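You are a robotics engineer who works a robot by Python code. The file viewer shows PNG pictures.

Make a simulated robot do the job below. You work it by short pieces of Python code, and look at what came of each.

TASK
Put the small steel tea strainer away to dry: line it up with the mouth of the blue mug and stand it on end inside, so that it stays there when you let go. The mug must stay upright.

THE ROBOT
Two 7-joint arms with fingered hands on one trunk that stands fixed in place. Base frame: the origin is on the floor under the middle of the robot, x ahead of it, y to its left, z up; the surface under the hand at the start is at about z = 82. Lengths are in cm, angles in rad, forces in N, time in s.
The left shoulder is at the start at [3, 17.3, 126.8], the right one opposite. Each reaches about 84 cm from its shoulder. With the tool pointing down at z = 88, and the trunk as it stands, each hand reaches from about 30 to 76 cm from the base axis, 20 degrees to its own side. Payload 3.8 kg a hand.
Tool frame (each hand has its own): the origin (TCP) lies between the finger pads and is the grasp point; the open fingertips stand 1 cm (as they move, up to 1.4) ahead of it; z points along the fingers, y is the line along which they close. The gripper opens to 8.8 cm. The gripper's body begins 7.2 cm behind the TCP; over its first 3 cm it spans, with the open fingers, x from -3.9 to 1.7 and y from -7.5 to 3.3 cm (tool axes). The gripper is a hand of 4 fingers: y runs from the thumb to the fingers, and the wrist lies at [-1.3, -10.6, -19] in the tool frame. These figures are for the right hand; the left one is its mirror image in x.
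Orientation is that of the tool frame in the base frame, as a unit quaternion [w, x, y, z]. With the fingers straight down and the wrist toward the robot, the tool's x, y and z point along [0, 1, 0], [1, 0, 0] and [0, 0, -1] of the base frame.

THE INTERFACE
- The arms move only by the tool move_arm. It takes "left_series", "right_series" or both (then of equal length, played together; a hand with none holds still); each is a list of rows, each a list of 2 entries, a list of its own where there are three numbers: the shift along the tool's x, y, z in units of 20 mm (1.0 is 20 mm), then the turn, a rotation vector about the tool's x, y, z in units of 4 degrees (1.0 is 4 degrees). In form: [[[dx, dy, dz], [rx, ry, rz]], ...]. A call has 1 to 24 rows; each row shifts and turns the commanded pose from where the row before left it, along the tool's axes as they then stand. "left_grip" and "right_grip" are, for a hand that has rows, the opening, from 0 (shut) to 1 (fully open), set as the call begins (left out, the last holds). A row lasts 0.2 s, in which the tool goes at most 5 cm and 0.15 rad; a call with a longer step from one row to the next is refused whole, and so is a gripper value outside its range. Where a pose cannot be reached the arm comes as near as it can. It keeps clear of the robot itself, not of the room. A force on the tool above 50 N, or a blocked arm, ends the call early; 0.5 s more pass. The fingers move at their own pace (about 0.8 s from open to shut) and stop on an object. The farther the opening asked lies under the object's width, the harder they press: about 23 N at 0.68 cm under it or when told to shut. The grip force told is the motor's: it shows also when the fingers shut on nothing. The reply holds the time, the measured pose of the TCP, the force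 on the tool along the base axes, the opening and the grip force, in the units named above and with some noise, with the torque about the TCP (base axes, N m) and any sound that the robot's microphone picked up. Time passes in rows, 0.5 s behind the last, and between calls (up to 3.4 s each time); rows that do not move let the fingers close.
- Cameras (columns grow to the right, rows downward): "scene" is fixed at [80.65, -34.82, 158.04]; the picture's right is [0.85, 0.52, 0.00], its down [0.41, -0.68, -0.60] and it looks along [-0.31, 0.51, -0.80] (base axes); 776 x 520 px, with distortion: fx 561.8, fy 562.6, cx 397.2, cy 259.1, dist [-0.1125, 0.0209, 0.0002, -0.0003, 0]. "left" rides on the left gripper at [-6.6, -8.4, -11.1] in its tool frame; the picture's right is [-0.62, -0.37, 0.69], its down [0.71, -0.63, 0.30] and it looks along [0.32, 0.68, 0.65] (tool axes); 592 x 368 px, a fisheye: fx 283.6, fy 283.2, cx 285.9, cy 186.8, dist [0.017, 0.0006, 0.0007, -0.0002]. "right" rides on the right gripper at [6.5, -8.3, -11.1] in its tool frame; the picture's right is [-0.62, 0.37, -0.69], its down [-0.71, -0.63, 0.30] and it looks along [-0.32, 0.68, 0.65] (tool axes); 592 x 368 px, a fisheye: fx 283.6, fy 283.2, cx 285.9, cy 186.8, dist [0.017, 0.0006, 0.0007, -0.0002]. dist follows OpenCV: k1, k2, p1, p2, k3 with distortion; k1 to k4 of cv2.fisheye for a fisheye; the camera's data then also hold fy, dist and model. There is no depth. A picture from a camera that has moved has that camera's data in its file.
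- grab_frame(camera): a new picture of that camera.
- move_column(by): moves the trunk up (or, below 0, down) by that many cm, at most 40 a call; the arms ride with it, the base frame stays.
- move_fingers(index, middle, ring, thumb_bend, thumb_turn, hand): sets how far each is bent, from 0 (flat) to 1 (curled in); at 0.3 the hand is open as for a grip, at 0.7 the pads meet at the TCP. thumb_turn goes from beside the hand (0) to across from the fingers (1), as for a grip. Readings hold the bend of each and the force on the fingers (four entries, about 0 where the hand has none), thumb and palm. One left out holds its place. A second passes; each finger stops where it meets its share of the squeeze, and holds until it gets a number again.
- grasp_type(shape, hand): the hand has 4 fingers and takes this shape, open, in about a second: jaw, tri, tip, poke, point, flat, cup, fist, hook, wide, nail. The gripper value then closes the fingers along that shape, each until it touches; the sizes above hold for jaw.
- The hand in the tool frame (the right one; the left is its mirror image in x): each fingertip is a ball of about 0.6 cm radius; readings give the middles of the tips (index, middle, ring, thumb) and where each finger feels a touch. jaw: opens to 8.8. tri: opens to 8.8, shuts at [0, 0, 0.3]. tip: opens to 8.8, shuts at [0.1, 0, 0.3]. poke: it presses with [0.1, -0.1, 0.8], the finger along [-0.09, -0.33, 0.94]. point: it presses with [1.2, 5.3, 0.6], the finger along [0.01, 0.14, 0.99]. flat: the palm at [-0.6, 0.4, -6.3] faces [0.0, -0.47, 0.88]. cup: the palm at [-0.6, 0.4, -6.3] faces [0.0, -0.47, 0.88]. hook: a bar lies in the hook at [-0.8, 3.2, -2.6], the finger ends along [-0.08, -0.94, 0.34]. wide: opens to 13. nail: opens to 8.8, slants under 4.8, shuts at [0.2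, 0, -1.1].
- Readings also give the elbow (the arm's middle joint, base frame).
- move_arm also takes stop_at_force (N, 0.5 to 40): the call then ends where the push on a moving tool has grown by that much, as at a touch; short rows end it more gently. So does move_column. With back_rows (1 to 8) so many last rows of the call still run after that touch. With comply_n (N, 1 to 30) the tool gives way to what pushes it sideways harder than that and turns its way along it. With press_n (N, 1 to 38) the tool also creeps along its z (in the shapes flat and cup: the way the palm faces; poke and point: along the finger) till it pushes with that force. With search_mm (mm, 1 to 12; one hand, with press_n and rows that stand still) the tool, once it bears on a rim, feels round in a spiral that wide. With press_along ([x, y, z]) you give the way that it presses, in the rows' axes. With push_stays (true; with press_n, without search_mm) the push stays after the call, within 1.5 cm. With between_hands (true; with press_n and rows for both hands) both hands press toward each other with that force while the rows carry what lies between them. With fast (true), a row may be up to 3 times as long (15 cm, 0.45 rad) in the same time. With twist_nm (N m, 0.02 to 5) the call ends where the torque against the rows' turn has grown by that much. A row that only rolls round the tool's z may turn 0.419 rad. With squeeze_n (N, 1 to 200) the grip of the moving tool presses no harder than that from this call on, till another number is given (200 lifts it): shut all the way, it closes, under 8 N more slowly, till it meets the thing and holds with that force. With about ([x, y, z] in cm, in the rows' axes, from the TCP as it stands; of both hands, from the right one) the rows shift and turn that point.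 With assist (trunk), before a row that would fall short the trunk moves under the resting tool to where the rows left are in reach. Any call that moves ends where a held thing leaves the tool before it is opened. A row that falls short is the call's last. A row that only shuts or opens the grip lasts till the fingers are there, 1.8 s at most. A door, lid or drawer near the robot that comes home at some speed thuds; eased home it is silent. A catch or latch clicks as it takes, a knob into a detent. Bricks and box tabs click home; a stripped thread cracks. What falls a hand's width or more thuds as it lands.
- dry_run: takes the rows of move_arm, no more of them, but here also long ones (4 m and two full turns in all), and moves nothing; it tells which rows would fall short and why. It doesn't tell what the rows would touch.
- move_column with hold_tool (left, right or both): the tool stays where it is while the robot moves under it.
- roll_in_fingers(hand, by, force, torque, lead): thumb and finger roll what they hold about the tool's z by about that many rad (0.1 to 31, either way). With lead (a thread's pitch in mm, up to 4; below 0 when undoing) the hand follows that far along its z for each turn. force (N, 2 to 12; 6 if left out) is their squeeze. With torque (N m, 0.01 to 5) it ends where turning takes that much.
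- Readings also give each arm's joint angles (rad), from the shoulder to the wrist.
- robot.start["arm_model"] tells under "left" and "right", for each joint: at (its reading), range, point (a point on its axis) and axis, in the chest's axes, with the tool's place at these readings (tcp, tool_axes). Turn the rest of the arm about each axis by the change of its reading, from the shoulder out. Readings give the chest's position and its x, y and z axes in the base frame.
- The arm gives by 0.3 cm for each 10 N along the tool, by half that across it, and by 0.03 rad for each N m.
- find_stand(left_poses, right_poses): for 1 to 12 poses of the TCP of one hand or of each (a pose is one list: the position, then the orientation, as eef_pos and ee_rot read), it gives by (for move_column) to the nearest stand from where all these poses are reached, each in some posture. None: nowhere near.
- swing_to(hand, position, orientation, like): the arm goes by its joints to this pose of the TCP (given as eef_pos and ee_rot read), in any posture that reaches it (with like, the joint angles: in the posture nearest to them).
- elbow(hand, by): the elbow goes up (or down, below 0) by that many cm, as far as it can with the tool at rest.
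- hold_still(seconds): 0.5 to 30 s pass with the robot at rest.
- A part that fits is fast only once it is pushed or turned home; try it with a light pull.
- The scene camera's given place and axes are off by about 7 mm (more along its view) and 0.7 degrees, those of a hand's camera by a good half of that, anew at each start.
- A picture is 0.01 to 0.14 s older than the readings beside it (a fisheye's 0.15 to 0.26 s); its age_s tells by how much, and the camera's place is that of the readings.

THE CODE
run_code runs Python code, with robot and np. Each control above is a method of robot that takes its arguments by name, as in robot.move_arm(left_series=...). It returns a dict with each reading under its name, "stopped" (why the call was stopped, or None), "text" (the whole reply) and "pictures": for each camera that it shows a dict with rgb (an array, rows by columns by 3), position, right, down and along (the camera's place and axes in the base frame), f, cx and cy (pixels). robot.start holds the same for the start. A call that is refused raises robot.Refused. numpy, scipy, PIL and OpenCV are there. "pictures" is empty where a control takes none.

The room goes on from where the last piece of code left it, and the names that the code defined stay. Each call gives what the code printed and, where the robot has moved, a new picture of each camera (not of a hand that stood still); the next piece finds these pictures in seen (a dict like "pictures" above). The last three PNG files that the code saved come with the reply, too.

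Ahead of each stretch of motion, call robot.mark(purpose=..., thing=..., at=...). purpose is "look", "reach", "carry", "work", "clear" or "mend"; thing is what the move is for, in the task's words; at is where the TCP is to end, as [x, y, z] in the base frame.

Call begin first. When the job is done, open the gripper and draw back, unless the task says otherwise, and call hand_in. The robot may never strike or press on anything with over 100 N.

Request:
begin()

```text
The code runs in /workdir/runs/start0.
t: 0.0
left_eef_pos: [51.35, 29.25, 109.12]
left_ee_rot: [0.001, 0.708, 0.707, 0.0]
left_ft_force: [0.6, 0.3, -0.1]
left_torque: [0.01, 0.01, 0.02]
left_finger_gap: 8.73
left_gripper_force: 0.0
left_shape: jaw
left_bend: [0.3, 0.3, 0.3, 0.3, 0.97]
left_finger forces: [0.1, 0.0, 0.0, 0.0, 0.0, 0.1]
left_fingertips: [[-0.48, 4.89, 0.22], [0.88, 4.99, 0.29], [2.27, 5.0, -0.06], [0.01, -4.97, 0.08]]
left_joint angles: [0.112, 0.497, -0.239, 1.979, -0.422, -0.045, 0.028]
left_elbow: [20.95, 29.45, 151.0]
right_eef_pos: [51.37, -16.8, 103.96]
right_ee_rot: [0.0, 0.707, 0.707, 0.0]
right_ft_force: [0.0, -0.4, 0.0]
right_torque: [-0.02, -0.02, -0.01]
right_finger_gap: 8.75
right_gripper_force: 0.1
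right_shape: jaw
right_bend: [0.3, 0.3, 0.3, 0.3, 0.97]
right_finger forces: [0.1, 0.0, 0.0, 0.0, 0.1, 0.1]
right_fingertips: [[0.51, 4.84, 0.13], [-0.91, 5.07, 0.26], [-2.37, 4.93, -0.04], [-0.06, -5.03, 0.08]]
right_joint angles: [-0.562, 0.862, -0.764, 2.065, -0.531, -0.319, 0.635]
right_elbow: [26.43, -12.69, 148.68]
trunk travel left (down, up): [-27.5, 31.5]
chest position: [0.09, 0.01, 126.82]
chest axes: [[1.0, -0.0002, -0.0003], [0.0002, 1.0, -0.0001], [0.0003, 0.0001, 1.0]]
at 0 s; pictures: scene, right, left
```

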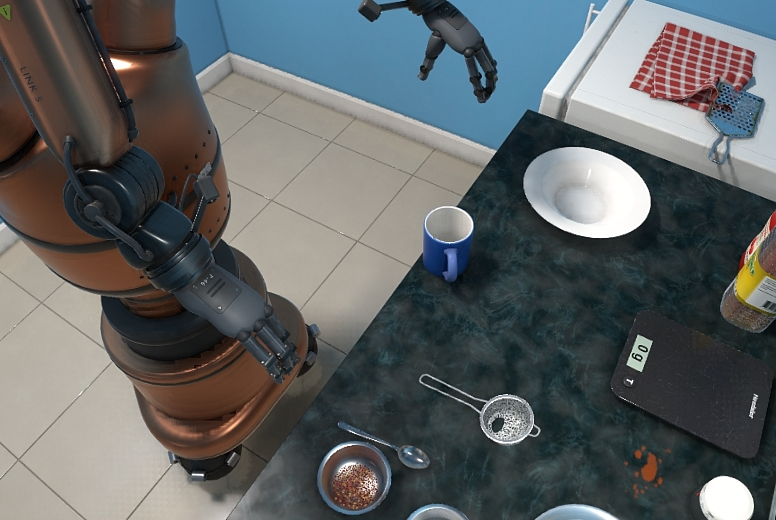

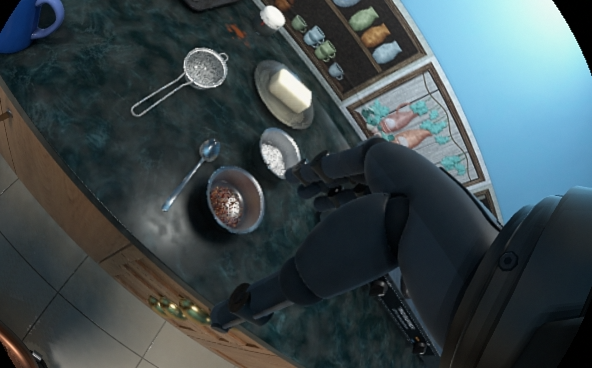

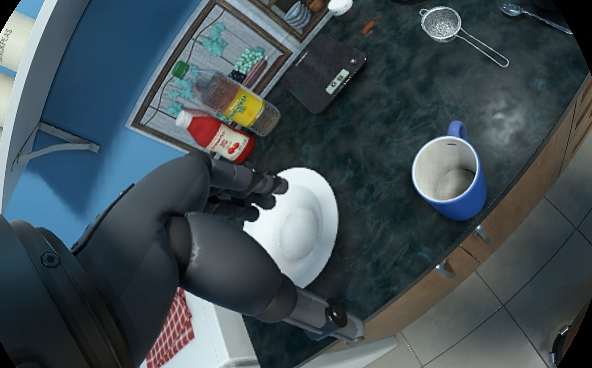

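```python
import cv2
from PIL import Image
print(robot.start.keys())
P0=robot.start['pictures']
for k,v in P0.items():
    print(k,{a:b for a,b in v.items() if a!='rgb'})
print(robot.start['arm_model'])
def crop(img,x0,y0,x1,y1,s,name):
    im=Image.fromarray(img).crop((x0,y0,x1,y1)).resize(((x1-x0)*s,(y1-y0)*s),Image.BICUBIC); im.save(name)
crop(P0['scene']['rgb'],400,350,560,470,7,'a.png')
crop(P0['scene']['rgb'],400,190,500,300,8,'b.png')
crop(P0['right']['rgb'],115,30,245,130,8,'c.png')
```

```text
dict_keys(['stopped', 'text', 't', 'left_eef_pos', 'left_ee_rot', 'left_ft_force', 'left_torque', 'left_finger_gap', 'left_gripper_force', 'left_shape', 'left_bend', 'left_finger forces', 'left_fingertips', 'left_joint angles', 'left_elbow', 'right_eef_pos', 'right_ee_rot', 'right_ft_force', 'right_torque', 'right_finger_gap', 'right_gripper_force', 'right_shape', 'right_bend', 'right_finger forces', 'right_fingertips', 'right_joint angles', 'right_elbow', 'trunk travel left (down, up)', 'chest position', 'chest axes', 'pictures', 'arm_model'])
scene {'position': array([ 80.65, -34.82, 158.04]), 'right': array([0.8546, 0.5193, 0.    ]), 'down': array([ 0.4144, -0.6821, -0.6025]), 'along': array([-0.3129,  0.5149, -0.7981]), 'f': 561.8, 'cx': 397.2, 'cy': 259.1, 'fy': 562.6, 'dist': array([-0.1125,  0.0209,  0.0002, -0.0003,  0.    ]), 'model': 'radial', 'age_s': 0.074}
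right {'position': array([ 43.02, -10.23, 115.21]), 'right': array([ 0.3681, -0.6197,  0.6932]), 'down': array([-0.6306, -0.7142, -0.3038]), 'along': array([ 0.6833, -0.3253, -0.6536]), 'f': 283.6, 'cx': 285.9, 'cy': 186.8, 'fy': 283.2, 'dist': array([ 0.017 ,  0.0006,  0.0007, -0.0002]), 'model': 'fisheye', 'age_s': 0.223}
left {'position': array([ 42.98,  22.72, 120.17]), 'right': array([-0.3693, -0.6209, -0.6915]), 'down': array([-0.6297,  0.7144, -0.3053]), 'along': array([ 0.6836,  0.3227, -0.6547]), 'f': 283.6, 'cx': 285.9, 'cy': 186.8, 'fy': 283.2, 'dist': array([ 0.017 ,  0.0006,  0.0007, -0.0002]), 'model': 'fisheye', 'age_s': 0.185}
{'left': {'at': [0.11222, 0.49829, -0.23894, 1.97955, -0.42167, -0.04573, 0.02827], 'range': [[-2.25147, 2.25147], [-1.46608, 2.05949], [-2.56563, 2.56563], [0.03491, 2.56563], [-2.86234, 2.86234], [-2.00713, 2.00713], [-3.00197, 3.00197]], 'point': [[2.97, 11.91, -14.83], [2.96, 17.34, 0.03], [7.55, 20.74, 7.83], [21.18, 29.2, 24.1], [29.27, 30.56, 18.09], [40.71, 30.54, 1.4], [44.93, 30.53, -4.18]], 'axis': [[-0.0003, 0.3428, 0.9394], [-0.1119, 0.9335, -0.3407], [-0.4746, -0.3514, -0.807], [-0.3153, 0.9239, -0.2169], [-0.5654, 0.0007, 0.8248], [0.0242, 0.9996, 0.0158], [-0.6025, 0.002, 0.7982]], 'slides': [False, False, False, False, False, False, False], 'tcp': [51.32, 29.24, -17.57], 'tool_axes': [[0.0016, 1.0, -0.0013], [1.0, -0.0016, 0.0008], [0.0008, -0.0013, -1.0]]}, 'right': {'at': [-0.56217, 0.86254, -0.76445, 2.0649, -0.53128, -0.31922, 0.63565], 'range': [[-2.25147, 2.25147], [-1.46608, 2.05949], [-2.56563, 2.56563], [0.03491, 2.56563], [-2.86234, 2.86234], [-2.00713, 2.00713], [-3.00197, 3.00197]], 'point': [[2.97, -11.93, -14.83], [2.96, -17.35, 0.03], [9.18, -15.83, 7.28], [26.39, -12.74, 21.97], [33.21, -14.23, 14.59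], [40.7, -18.0, -3.83], [44.92, -18.01, -9.42]], 'axis': [[0.0003, 0.343, -0.9394], [-0.5331, 0.7948, 0.29], [0.6425, 0.1572, 0.75], [-0.0037, 0.9794, -0.2021], [0.37, -0.1864, -0.9102], [-0.4739, 0.8048, -0.3574], [0.6021, -0.0001, -0.7984]], 'slides': [False, False, False, False, False, False, False], 'tcp': [51.3, -16.75, -22.81], 'tool_axes': [[0.0002, 1.0, 0.0001], [1.0, -0.0002, 0.0004], [0.0004, 0.0001, -1.0]]}}
at 0 s; pictures: a.png, b.png, c.png
```

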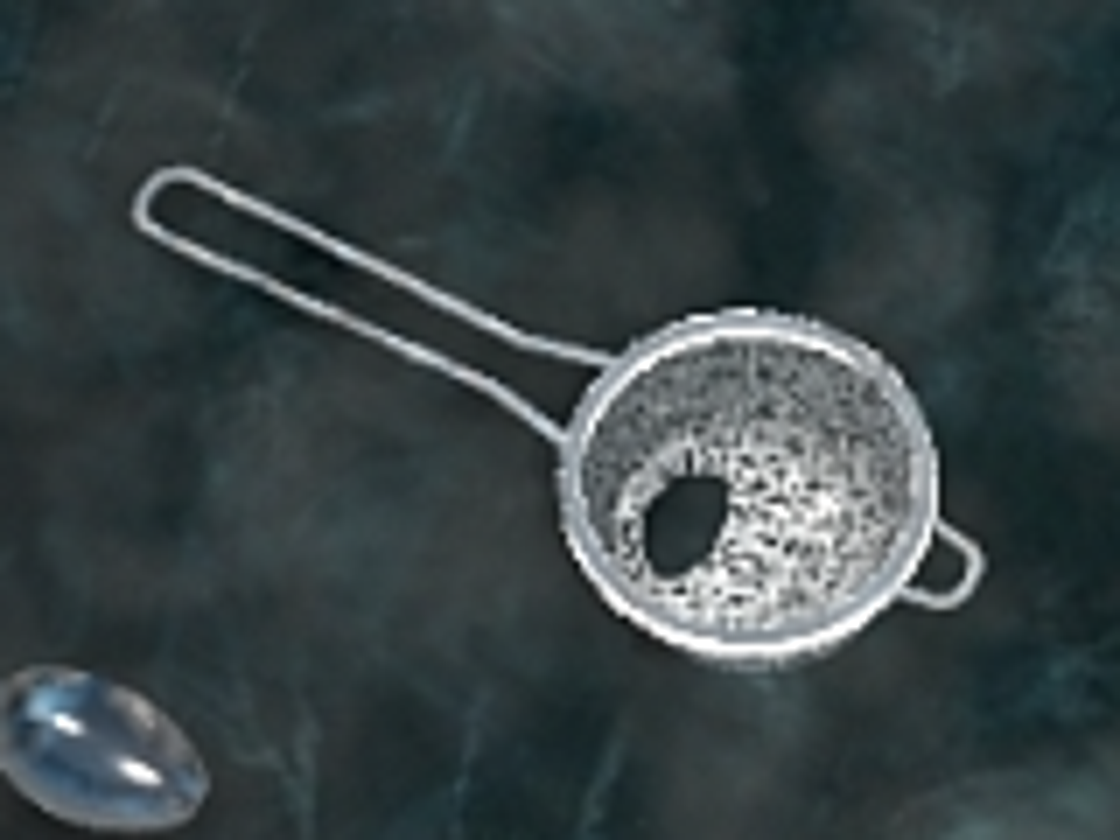

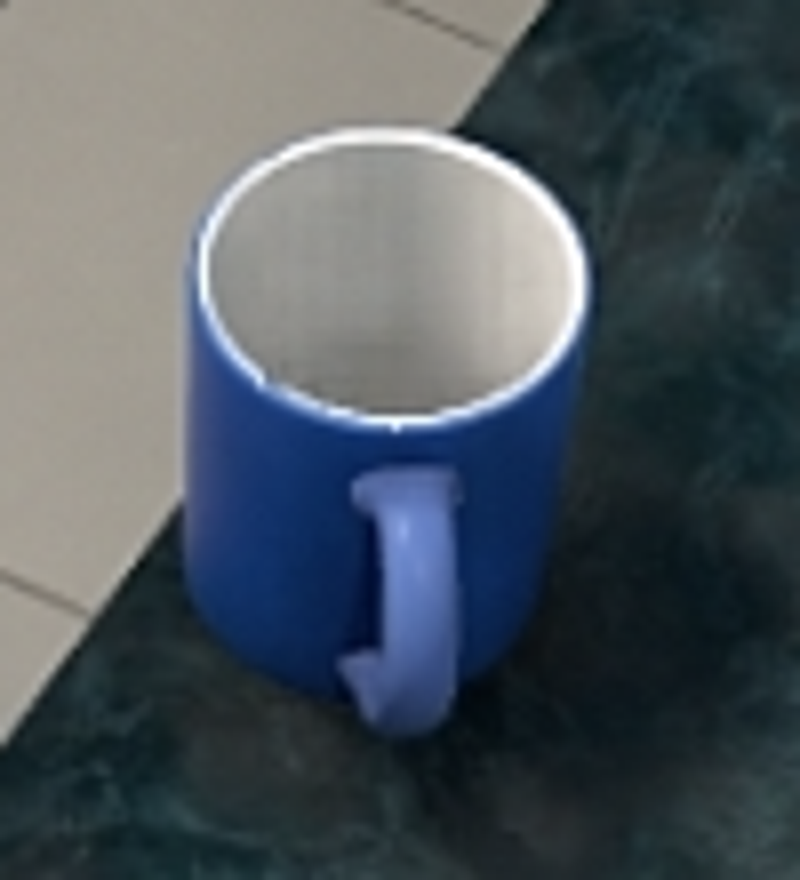

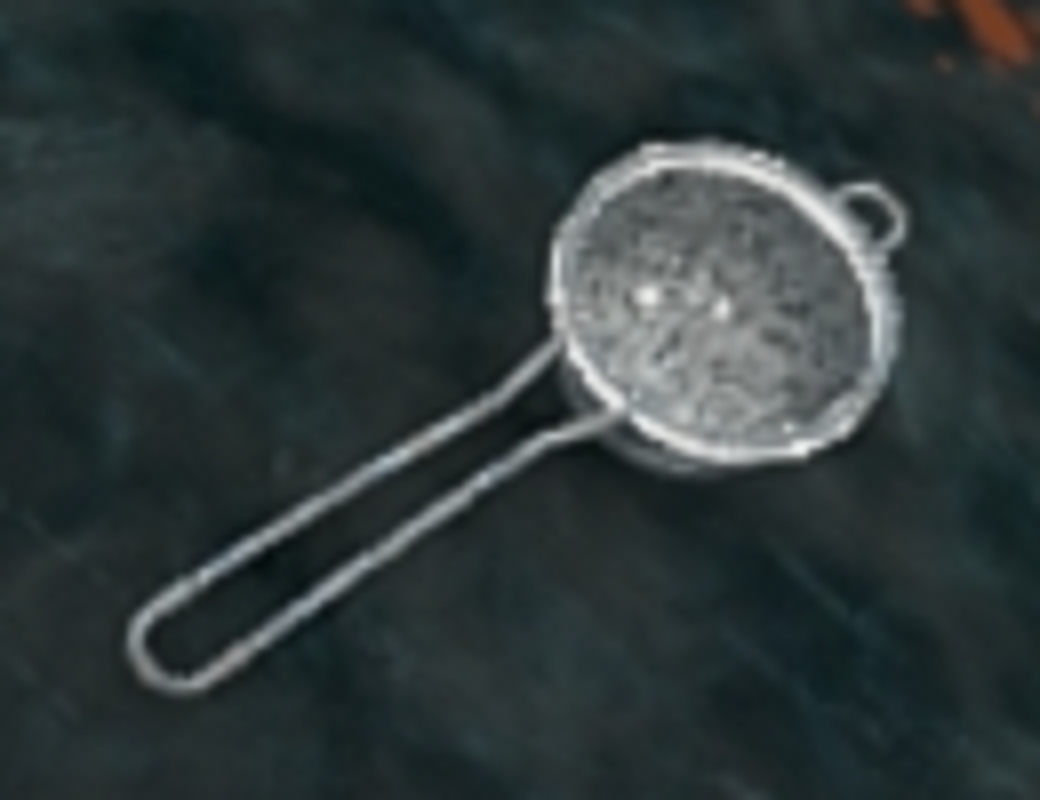

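```python
crop(P0['left']['rgb'],405,0,525,80,8,'a.png')
crop(P0['left']['rgb'],395,110,505,230,8,'b.png')
crop(P0['right']['rgb'],0,0,90,70,8,'c.png')
def ray(c,u,v):
    K=np.array([[c['f'],0,c['cx']],[0,c['fy'],c['cy']],[0,0,1.]])
    p=np.array([[[u,v]]],float)
    if c['model']=='fisheye': q=cv2.fisheye.undistortPoints(p,K,np.array(c['dist'],float))[0,0]
    else: q=cv2.undistortPoints(p,K,np.array(c['dist'],float))[0,0]
    d=q[0]*c['right']+q[1]*c['down']+c['along']
    return np.array(c['position'],float),d/np.linalg.norm(d)
def proj(c,X):
    X=np.atleast_2d(np.array(X,float))-c['position']
    Y=np.stack([X@c['right'],X@c['down'],X@c['along']],1)
    K=np.array([[c['f'],0,c['cx']],[0,c['fy'],c['cy']],[0,0,1.]])
    if c['model']=='fisheye': return cv2.fisheye.projectPoints(Y[:,None,:],np.zeros(3),np.zeros(3),K,np.array(c['dist'],float))[0][:,0]
    return cv2.projectPoints(Y,np.zeros(3),np.zeros(3),K,np.array(c['dist'],float))[0][:,0]
def onz(c,u,v,z):
    o,d=ray(c,u,v); return o+d*(z-o[2])/d[2]
def tri(*obs):
    A=np.zeros((3,3));b=np.zeros(3);R=[]
    for c,u,v in obs:
        o,d=ray(c,u,v);M=np.eye(3)-np.outer(d,d);A+=M;b+=M@o;R.append((o,d))
    X=np.linalg.solve(A,b)
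    return X.round(2),[round(float(np.linalg.norm(np.cross(X-o,d))),2) for o,d in R]
```

```text
at 0 s; pictures: a.png, b.png, c.png
```

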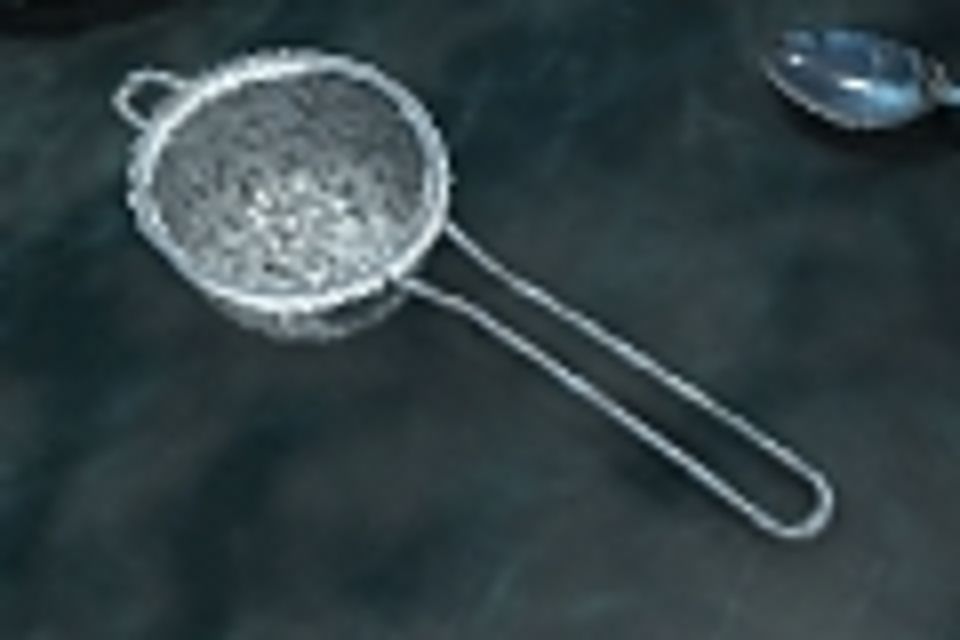

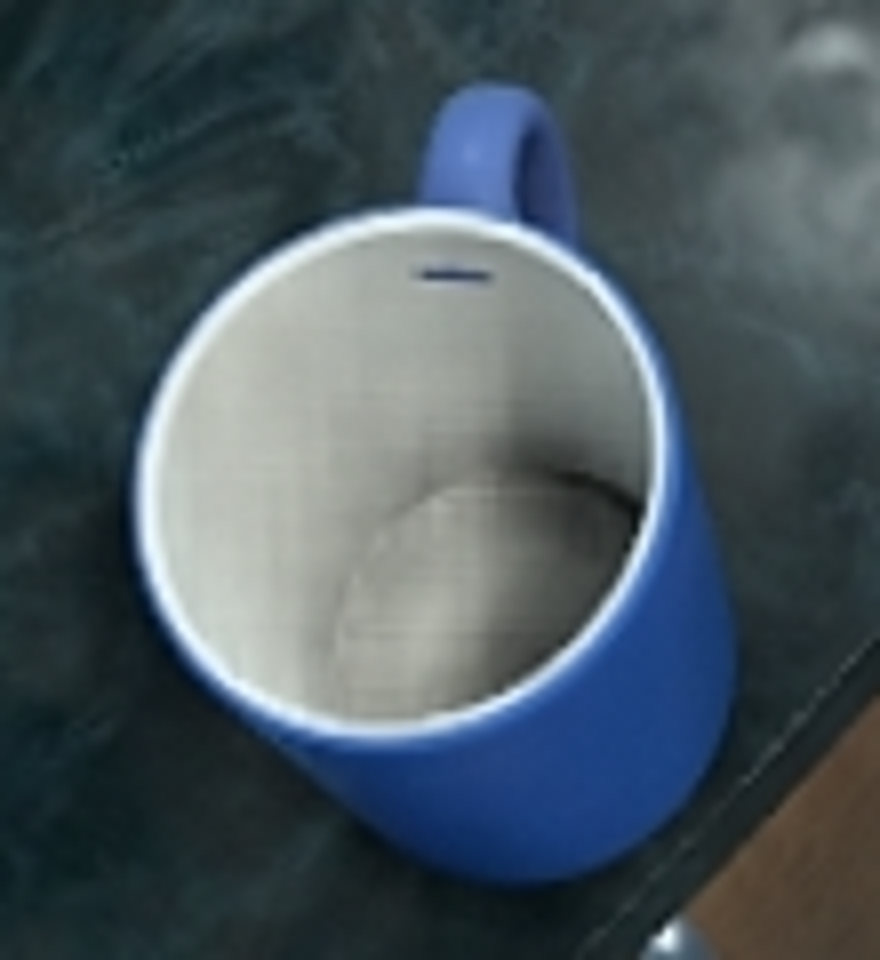

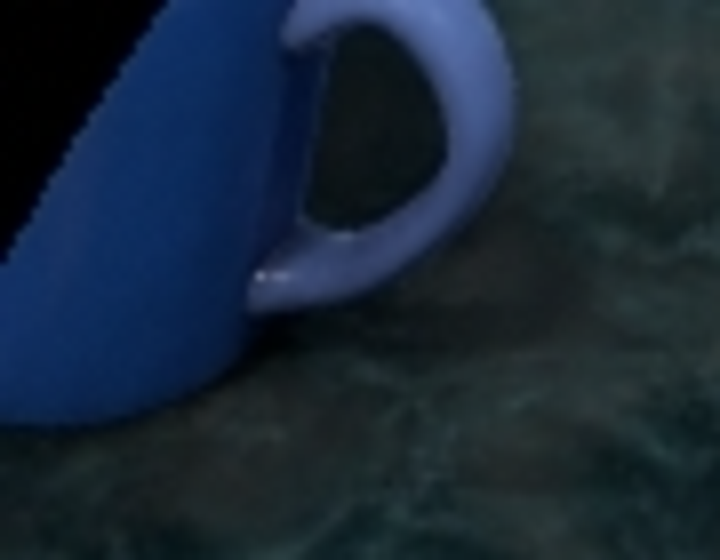

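```python
S,R_,L=P0['scene'],P0['right'],P0['left']
s=lambda X,Y:(S,400+X/7-.5,350+Y/7-.5)
r=lambda X,Y:(R_,115+X/8-.5,30+Y/8-.5)
l=lambda X,Y:(L,405+X/8-.5,0+Y/8-.5)
feat={'tip':[(150,187),(148,672),(817,526)],
'ear':[(978,583),(893,197),(124,83)],
'rootA(+y)':[(612,361),(555,343),(405,283)],
'rootB(-y)':[(565,440),(612,420),(450,228)],
'kneeA':[(523,341),(495,398),(465,307)],
'kneeB':[(492,387),(548,440),(500,273)],
'bowl c':[(750,485),(724,302),(292,180)]}
for k,(a,b,c) in feat.items():
    print(k,tri(s(*a),r(*b),l(*c)),'| sr',tri(s(*a),r(*b))[0],'sl',tri(s(*a),l(*c))[0],'rl',tri(r(*b),l(*c)))
from scipy.optimize import least_squares
sm=lambda X,Y:(S,400+X/8-.5,190+Y/8-.5)
lm=lambda X,Y:(L,395+X/8-.5,110+Y/8-.5)
rimS=[sm(*p) for p in [(385,133),(290,155),(225,210),(203,270),(220,335),(268,385),(330,412),(395,423),(480,407),(550,358),(583,285),(560,210),(480,150)]]
rimL=[lm(*p) for p in [(420,216),(320,243),(220,325),(165,415),(148,500),(165,600),(230,685),(300,722),(380,734),(480,708),(580,635),(640,540),(662,440),(645,340),(590,272),(510,230)]]
def res(p):
    return [np.linalg.norm(onz(*o,p[2])[:2]-p[:2])-p[3] for o in rimS+rimL]
f=least_squares(res,[55,10,92,4]);print(f.x,np.round(f.fun,2))
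for z in (91,92,93):
  for rim in (rimS,rimL):
    f=least_squares(lambda p:[np.linalg.norm(onz(*o,z)[:2]-p[:2])-p[2] for o in rim],[55,10,4]);print(z,f.x.round(2))
```

```text
tip (array([64.81, -1.58, 81.02]), [0.35, 0.54, 0.33]) | sr [64.93 -1.67 81.35] sl [64.71 -1.77 80.55] rl (array([64.56, -1.33, 81.53]), [0.35, 0.35])
ear (array([83.39, -2.58, 85.79]), [0.44, 0.64, 0.34]) | sr [83.44 -2.65 86.11] sl [83.43 -2.79 85.27] rl (array([82.76, -2.24, 86.38]), [0.38, 0.38])
rootA(+y) (array([75.06, -1.21, 83.51]), [0.34, 0.63, 0.49]) | sr [75.27 -1.18 83.72] sl [75.06 -1.44 82.98] rl (array([74.35, -0.93, 84.26]), [0.42, 0.42])
rootB(-y) (array([75.04, -3.13, 83.41]), [0.35, 0.58, 0.39]) | sr [75.21 -3.1  83.58] sl [75.04 -3.37 82.95] rl (array([74.39, -2.81, 84.12]), [0.35, 0.35])
kneeA (array([73.4 , -1.46, 83.13]), [0.42, 0.57, 0.26]) | sr [73.5  -1.46 83.28] sl [73.41 -1.72 82.7 ] rl (array([72.87, -1.14, 83.8 ]), [0.27, 0.27])
kneeB (array([73.36, -2.73, 83.25]), [0.41, 0.65, 0.41]) | sr [73.46 -2.83 83.66] sl [73.3  -2.94 82.68] rl (array([72.93, -2.41, 83.83]), [0.44, 0.44])
bowl c (array([78.74, -2.4 , 84.27]), [0.4, 0.62, 0.37]) | sr [78.82 -2.46 84.58] sl [78.74 -2.61 83.75] rl (array([78.17, -2.09, 84.87]), [0.39, 0.39])
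[57.2797919  19.39990848 89.95591296  3.83428218] [-0.05 -0.13 -0.15 -0.07 -0.    0.03 -0.02 -0.01 -0.09 -0.13 -0.02  0.06
  0.04  0.05 -0.02 -0.11 -0.04  0.02  0.1   0.11  0.09  0.07 -0.03 -0.07
 -0.04  0.06  0.18  0.14  0.05]
91 [57.66 18.57  3.74]
91 [56.77 19.5   3.73]
92 [58.01 17.78  3.68]
92 [56.3  19.61  3.61]
93 [58.35 16.98  3.62]
93 [55.82 19.72  3.48]
at 0 s; pictures: none, as the robot has not moved
```

```python
def avg(cam,n=8):
    fr=[robot.grab_frame(camera=cam) for _ in range(n)]
    ps=[f['pictures'][cam] for f in fr]
    c=dict(ps[-1]); c['rgb']=np.mean([p['rgb'].astype(float) for p in ps],0).round().astype(np.uint8)
    for k in ('position','right','down','along'): c[k]=np.mean([p[k] for p in ps],0)
    return c
SA,RA,LA=avg('scene'),avg('right'),avg('left')
for c in (SA,RA,LA): print({k:c[k] for k in ('position','right','down','along')})
def rect(c,z=82,x0=45,x1=115,y0=-35,y1=55,res=0.1):
    xs=np.arange(x0,x1,res);ys=np.arange(y0,y1,res)
    X,Y=np.meshgrid(xs,ys)
    uv=proj(c,np.stack([X.ravel(),Y.ravel(),np.full(X.size,z)],1)).astype(np.float32)
    return cv2.remap(c['rgb'],uv[:,0].reshape(X.shape),uv[:,1].reshape(X.shape),cv2.INTER_CUBIC)
rs=[rect(c) for c in (SA,RA,LA)]
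g=lambda im:(255*(im/255.)**0.6).astype(np.uint8)
Image.fromarray(g(np.hstack(rs))).save('a.png')
```

```text
{'position': array([ 80.65, -34.82, 158.04]), 'right': array([0.8546, 0.5193, 0.    ]), 'down': array([ 0.4144, -0.6821, -0.6025]), 'along': array([-0.3129,  0.5149, -0.7981])}
{'position': array([ 43.02, -10.23, 115.21]), 'right': array([ 0.3681, -0.6197,  0.6932]), 'down': array([-0.6306, -0.7142, -0.3038]), 'along': array([ 0.6833, -0.3253, -0.6536])}
{'position': array([ 42.98,  22.72, 120.17]), 'right': array([-0.3693, -0.6209, -0.6915]), 'down': array([-0.6297,  0.7144, -0.3053]), 'along': array([ 0.6836,  0.3227, -0.6547])}
at 0 s; pictures: none, as the robot has not moved
```

View /workdir/runs/start0/a.png

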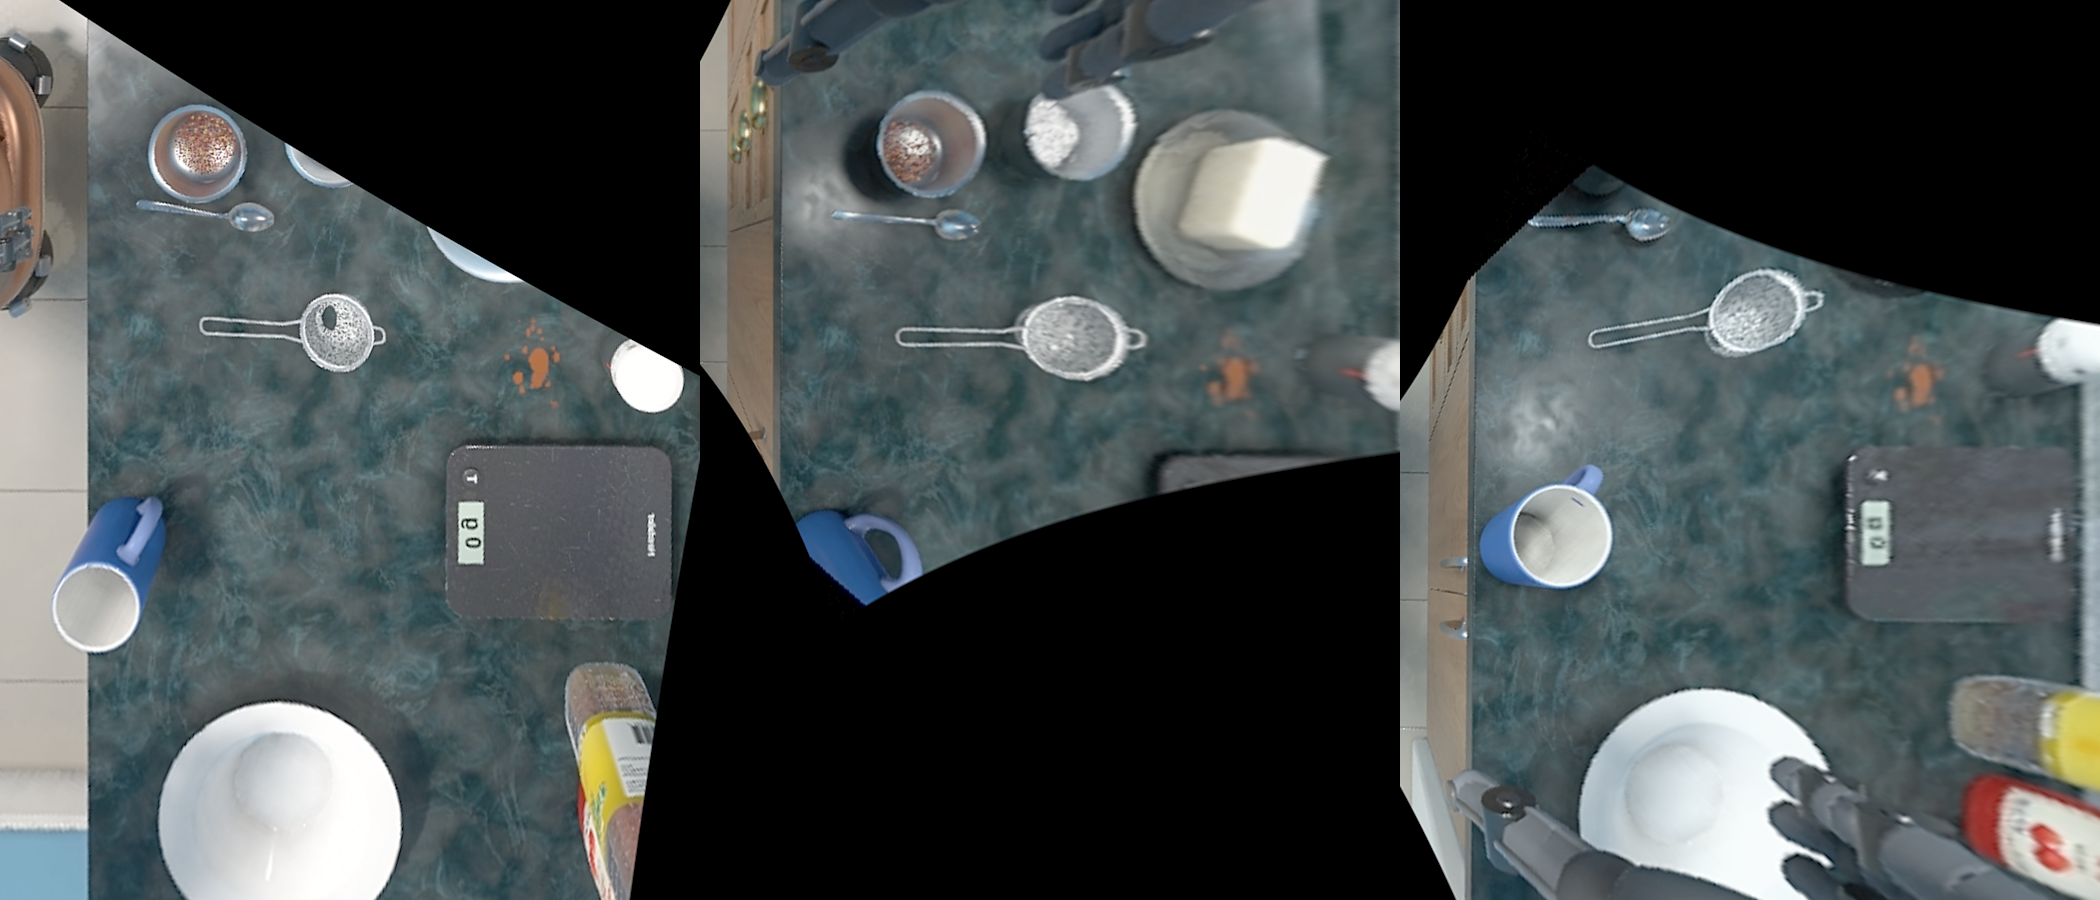

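```python
from scipy.spatial.transform import Rotation as Rot
def quatR(q): return Rot.from_quat([q[1],q[2],q[3],q[0]]).as_matrix()
def bp(im):
    a=np.log(im.astype(np.float32).mean(2)+8)
    return cv2.GaussianBlur(a,(0,0),1.8)-cv2.GaussianBlur(a,(0,0),9)
def tablemask(im):
    m=(im.max(2)<135)&(im.max(2)>8)&(im[...,1].astype(int)>=im[...,0]-3)&(im[...,2].astype(int)<im[...,1].astype(int)+14)
    return m
def match(ca,cb,z=82,x0=45,y0=-35,res=.1,h=22,sr=20,thr=.7,excl=(),**kw):
    A,B=rect(ca,z,x0=x0,y0=y0,res=res,**kw),rect(cb,z,x0=x0,y0=y0,res=res,**kw);a,b=bp(A),bp(B);ma,mb=tablemask(A),tablemask(B)
    out=[]
    for i in range(h+sr,a.shape[0]-h-sr,22):
        for j in range(h+sr,a.shape[1]-h-sr,22):
            X,Y=x0+j*res,y0+i*res
            if X<56.5 or any(e[0]<X<e[1] and e[2]<Y<e[3] for e in excl): continue
            if ma[i-h-6:i+h+6,j-h-6:j+h+6].mean()<.985: continue
            m=cv2.matchTemplate(b[i-h-sr:i+h+sr+1,j-h-sr:j+h+sr+1],a[i-h:i+h+1,j-h:j+h+1],cv2.TM_CCOEFF_NORMED)
            _,mx,_,(u,v)=cv2.minMaxLoc(m)
            if mx<thr or u in(0,2*sr) or v in (0,2*sr): continue
            du=.5*(m[v,u-1]-m[v,u+1])/(m[v,u-1]-2*mx+m[v,u+1]);dv=.5*(m[v-1,u]-m[v+1,u])/(m[v-1,u]-2*mx+m[v+1,u])
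            out.append((X,Y,X+(u+du-sr)*res,Y+(v+dv-sr)*res,mx))
    o=np.array(out)
    return proj(ca,np.c_[o[:,:2],np.full(len(o),z)]),proj(cb,np.c_[o[:,2:4],np.full(len(o),z)]),o
ex=[(87,120,7,30)]
M_sr=match(SA,RA,excl=ex);M_sl=match(SA,LA,excl=ex)
for M in (M_sr,M_sl): print(len(M[2]),np.median(M[2][:,2:4]-M[2][:,:2],0),np.std(M[2][:,2:4]-M[2][:,:2],0))
st=robot.start
def tips(st,h): return np.array(st[h+'_eef_pos'])+np.array(st[h+'_fingertips'])@quatR(st[h+'_ee_rot']).T
def overlay(c,pts,box,s,name,gam=.6,rad=None):
    x0,y0,x1,y1=box
    im=cv2.resize((255*(c['rgb'][y0:y1,x0:x1]/255.)**gam).astype(np.uint8),None,fx=s,fy=s,interpolation=cv2.INTER_CUBIC)
    pts=np.atleast_2d(pts)
    for X,p in zip(pts,proj(c,pts)):
        q=(int((p[0]-x0+.5)*s),int((p[1]-y0+.5)*s))
        cv2.circle(im,q,2,(255,0,0),-1)
        if rad: cv2.circle(im,q,int(rad*c['f']/np.linalg.norm(X-c['position'])*s),(255,255,0),1)
    if name: Image.fromarray(im).save(name)
    return im
a=overlay(SA,tips(st,'left'),(400,20,520,120),8,None,rad=.6);b=overlay(SA,tips(st,'right'),(210,300,330,400),8,None,rad=.6)
Image.fromarray(np.hstack([a,b])).save('a.png')
overlay(RA,tips(st,'right'),(190,130,400,350),4,'b.png',rad=.6);overlay(LA,tips(st,'left'),(190,140,400,360),4,'c.png',rad=.6)
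```

```text
115 [-0.49252319  1.18979206] [0.11030409 0.0884596 ]
186 [-1.44593201  1.55478439] [0.2542891  0.23294088]
at 0 s; pictures: a.png, b.png, c.png
```

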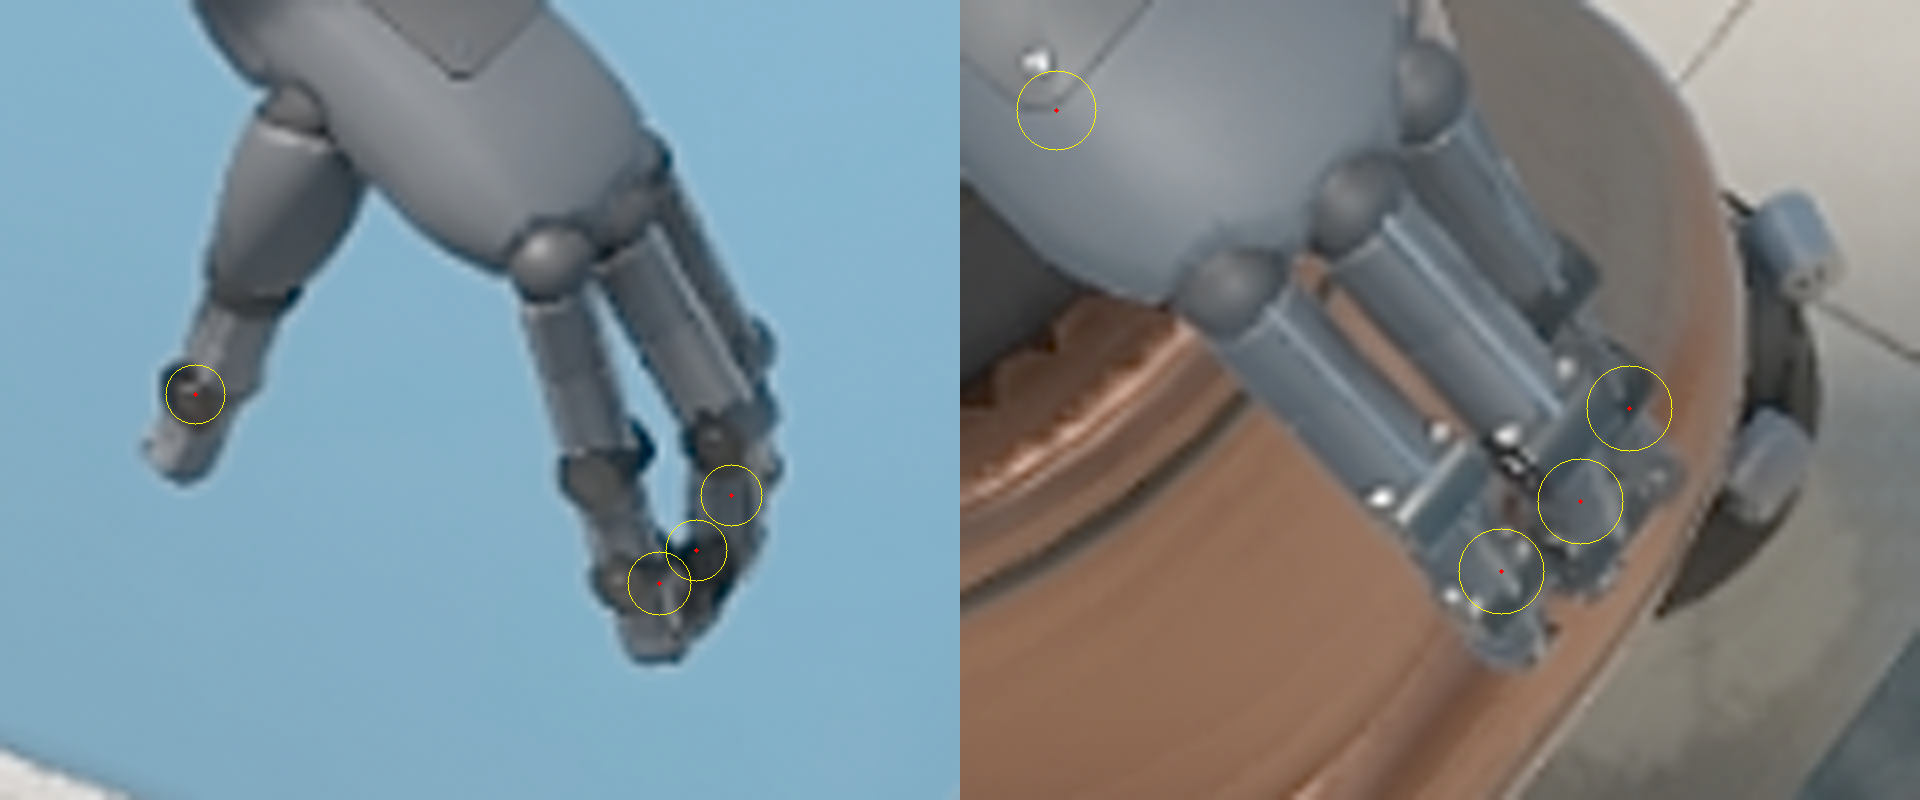

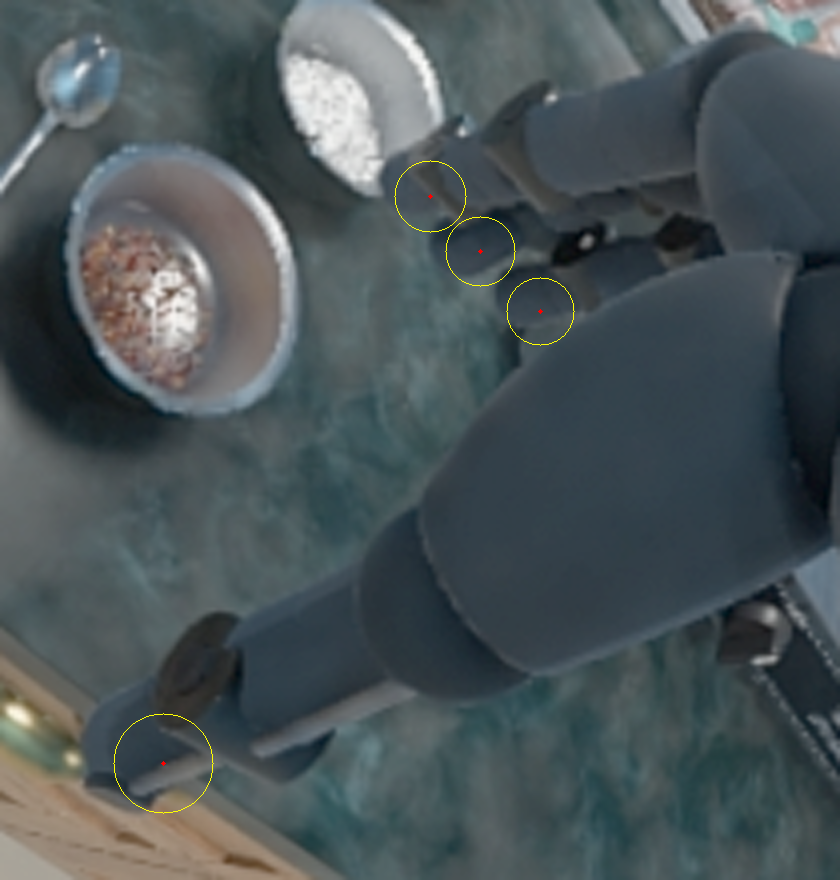

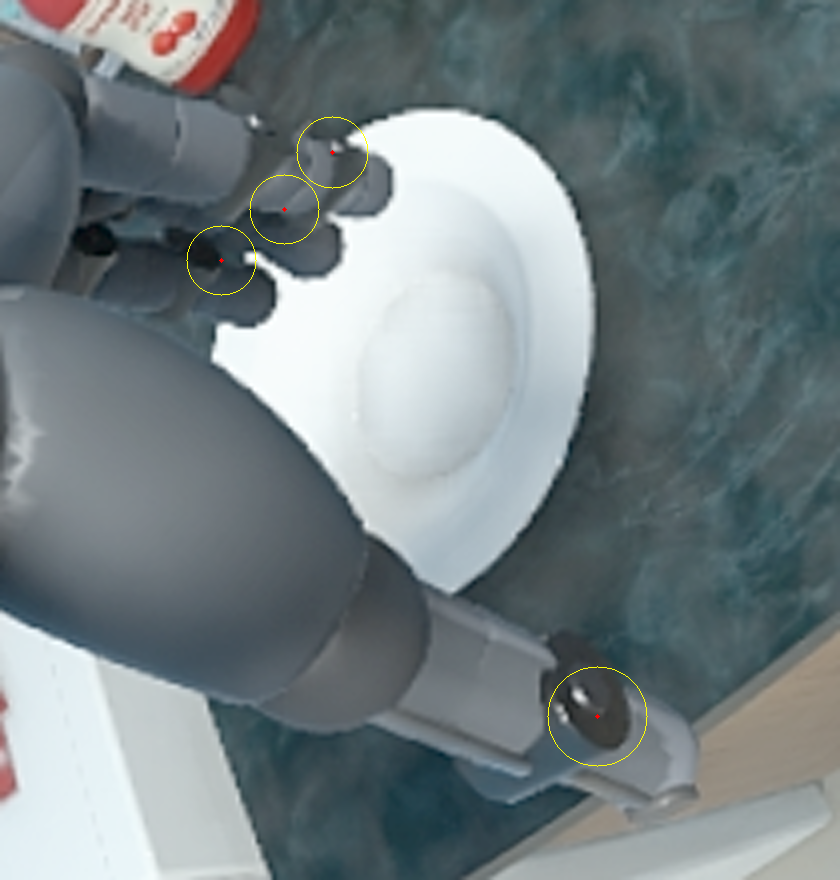

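```python
def corr(c,p):
    # p: shift (3) and turn (3) in the camera's own axes
    B=np.stack([c['right'],c['down'],c['along']],1); U,_,Vt=np.linalg.svd(B);B=U@Vt
    B2=B@Rot.from_rotvec(p[3:6]).as_matrix()
    d=dict(c);d['position']=np.array(c['position'])+B@p[:3];d['right'],d['down'],d['along']=B2.T
    return d
def rays(c,uv):
    K=np.array([[c['f'],0,c['cx']],[0,c['fy'],c['cy']],[0,0,1.]]);p=np.array(uv,float).reshape(-1,1,2)
    if c['model']=='fisheye': q=cv2.fisheye.undistortPoints(p,K,np.array(c['dist'],float))[:,0]
    else: q=cv2.undistortPoints(p,K,np.array(c['dist'],float))[:,0]
    d=q[:,:1]*c['right']+q[:,1:]*c['down']+c['along']
    return d/np.linalg.norm(d,axis=1,keepdims=True)
def onzs(c,uv,z):
    d=rays(c,uv);return c['position']+d*((z-c['position'][2])/d[:,2:])
cp=lambda b,s,X,Y:(b[0]+X/s-.5,b[1]+Y/s-.5)
tl,tr=tips(st,'left'),tips(st,'right')
tipobs=[(0,tl[3],cp((400,20),8,181,452),1.5),(0,tl[0],cp((400,20),8,652,632),1.5),(0,tr[2],cp((210,300),8,548,628),1.5),(0,tr[1],cp((210,300),8,625,560),1.5)]
tipobs+=[(1,tr[i],cp((190,130),4,*p),3) for i,p in enumerate([(413,185),(463,247),(528,297),(130,752)])]
tipobs+=[(2,tl[i],cp((190,140),4,*p),3) for i,p in enumerate([(362,184),(310,246),(245,296),(652,762)])]
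def ba(p):
    C=[corr(c,p[6*i:6*i+6]) for i,c in enumerate((SA,RA,LA))];zt=p[18]
    r=[((onzs(C[0],M_sr[0],zt)-onzs(C[1],M_sr[1],zt))[:,:2]/.08).ravel(),((onzs(C[0],M_sl[0],zt)-onzs(C[2],M_sl[1],zt))[:,:2]/.08).ravel()]
    for i,X,uv,sg in tipobs: r.append((proj(C[i],X+[0,0,-p[19]])[0]-uv)/sg)
    r+=[p[0:3]/.5,p[3:6]/.008,p[6:9]/.28,p[9:12]/.0045,p[12:15]/.28,p[15:18]/.0045,[(zt-82)/.35,p[19]/.25]]
    return np.concatenate(r)
f=least_squares(ba,np.r_[np.zeros(18),82,0],loss='soft_l1',x_scale=np.r_[[1,1,1,.01,.01,.01]*3,1,1]);PB=f.x
print(PB.round(4));print(np.std(f.fun[:600]),f.fun[-44:].round(1));print(np.sqrt(np.diag(np.linalg.inv(f.jac.T@f.jac))).round(3))
S,R_,L=[corr(c,PB[6*i:6*i+6]) for i,c in enumerate((SA,RA,LA))]
for k,(a,b,c) in feat.items(): print(k,tri(s(*a),r(*b),l(*c)) if False else tri((S,400+a[0]/7-.5,350+a[1]/7-.5),(R_,115+b[0]/8-.5,30+b[1]/8-.5),(L,405+c[0]/8-.5,c[1]/8-.5)))
rimS=[(S,)+o[1:] for o in rimS];rimL=[(L,)+o[1:] for o in rimL]
f=least_squares(res,[55,10,92,4]);print(f.x,np.round(f.fun,2))
```

```text
[ 2.86100e-01 -5.81000e-02  5.49000e-02  1.02000e-02 -3.00000e-03
  3.40000e-03  1.90500e-01  1.97800e-01  5.06000e-02 -1.30000e-03
 -5.00000e-04  3.00000e-04 -4.00300e-01 -3.78000e-01  1.12100e-01
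  9.90000e-03  4.30000e-03 -7.00000e-04  8.19695e+01  1.54100e-01]
2.3071224874680056 [ 0.5  0.  -0.1  0.5 -1.   0.3 -0.8  0.1 -0.1  0.1 -0.  -0.5 -0.4  0.4
  0.8 -0.4 -0.3  0.5 -0.  -0.   0.1  0.  -1.5 -0.4  0.6 -0.1  0.1  1.3
 -0.4  0.4  0.7  0.7  0.2 -0.3 -0.1  0.1 -1.4 -1.3  0.4  2.2  0.9 -0.2
 -0.1  0.6]
[0.155 0.143 0.228 0.001 0.002 0.002 0.134 0.093 0.131 0.002 0.001 0.002
 0.144 0.099 0.133 0.002 0.001 0.002 0.188 0.178]
tip (array([64.56, -1.64, 82.09]), [0.09, 0.12, 0.05])
ear (array([82.92, -2.67, 86.69]), [0.04, 0.06, 0.04])
rootA(+y) (array([74.69, -1.29, 84.47]), [0.19, 0.03, 0.2])
rootB(-y) (array([74.66, -3.19, 84.39]), [0.13, 0.07, 0.12])
kneeA (array([73.04, -1.54, 84.12]), [0.03, 0.11, 0.09])
kneeB (array([73.  , -2.79, 84.23]), [0.01, 0.08, 0.08])
bowl c (array([78.31, -2.48, 85.21]), [0.04, 0.02, 0.05])
[57.26703421 19.24517587 91.50941161  3.73518293] [ 0.05 -0.05 -0.1  -0.04  0.02  0.06  0.02  0.04 -0.02 -0.07  0.04  0.12
  0.13  0.01 -0.06 -0.16 -0.09 -0.04  0.03  0.05  0.04  0.02 -0.06 -0.11
 -0.08  0.02  0.13  0.09  0.02]
at 0 s; pictures: none, as the robot has not moved
```

```python
tip=np.array([64.56,-1.64,82.1]);ear=np.array([82.92,-2.67,86.69]);bc=np.array([78.31,-2.48,85.3])
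ax=(ear-tip)/np.linalg.norm(ear-tip);lat=np.cross([0,0,1],ax);lat/=np.linalg.norm(lat);nrm=np.cross(ax,lat)
print(ax,lat,nrm,(bc-tip)@ax,(bc-tip)@lat,(bc-tip)@nrm)
th=np.linspace(0,2*np.pi,48,endpoint=False)
circ=lambda c,r,u=np.array([1,0,0]),v=np.array([0,1,0]):c+r*(np.outer(np.cos(th),u)+np.outer(np.sin(th),v))
mug=np.array([57.27,19.25,91.5])
pts=np.vstack([circ(bc,3.5,ax,lat),circ(bc,3.0,ax,lat)])
a=overlay(S,pts,(470,385,550,455),9,None,gam=1);b=overlay(R_,pts,(170,35,240,105),9,None,gam=1);c=overlay(L,pts,(410,0,480,70),9,None,gam=1)
Image.fromarray(np.hstack([a,b,c])).save('a.png')
pts=np.vstack([circ(mug,3.55),circ(mug,3.95),circ(mug-[0,0,9.5],3.9),circ(mug-[0,0,8.7],3.4)])
a=overlay(S,pts,(400,190,500,300),8,None,gam=1);b=overlay(L,pts,(395,115,505,225),8,None,gam=1)
Image.fromarray(np.hstack([a,b])).save('b.png')
```

```text
[ 0.96870885 -0.05434478  0.24217721] [ 0.05601215  0.99843009 -0.        ] [-0.24179702  0.01356487  0.97023203] 14.140363428933274 -0.06851427381278942 -0.23136095601977527
at 0 s; pictures: a.png, b.png
```

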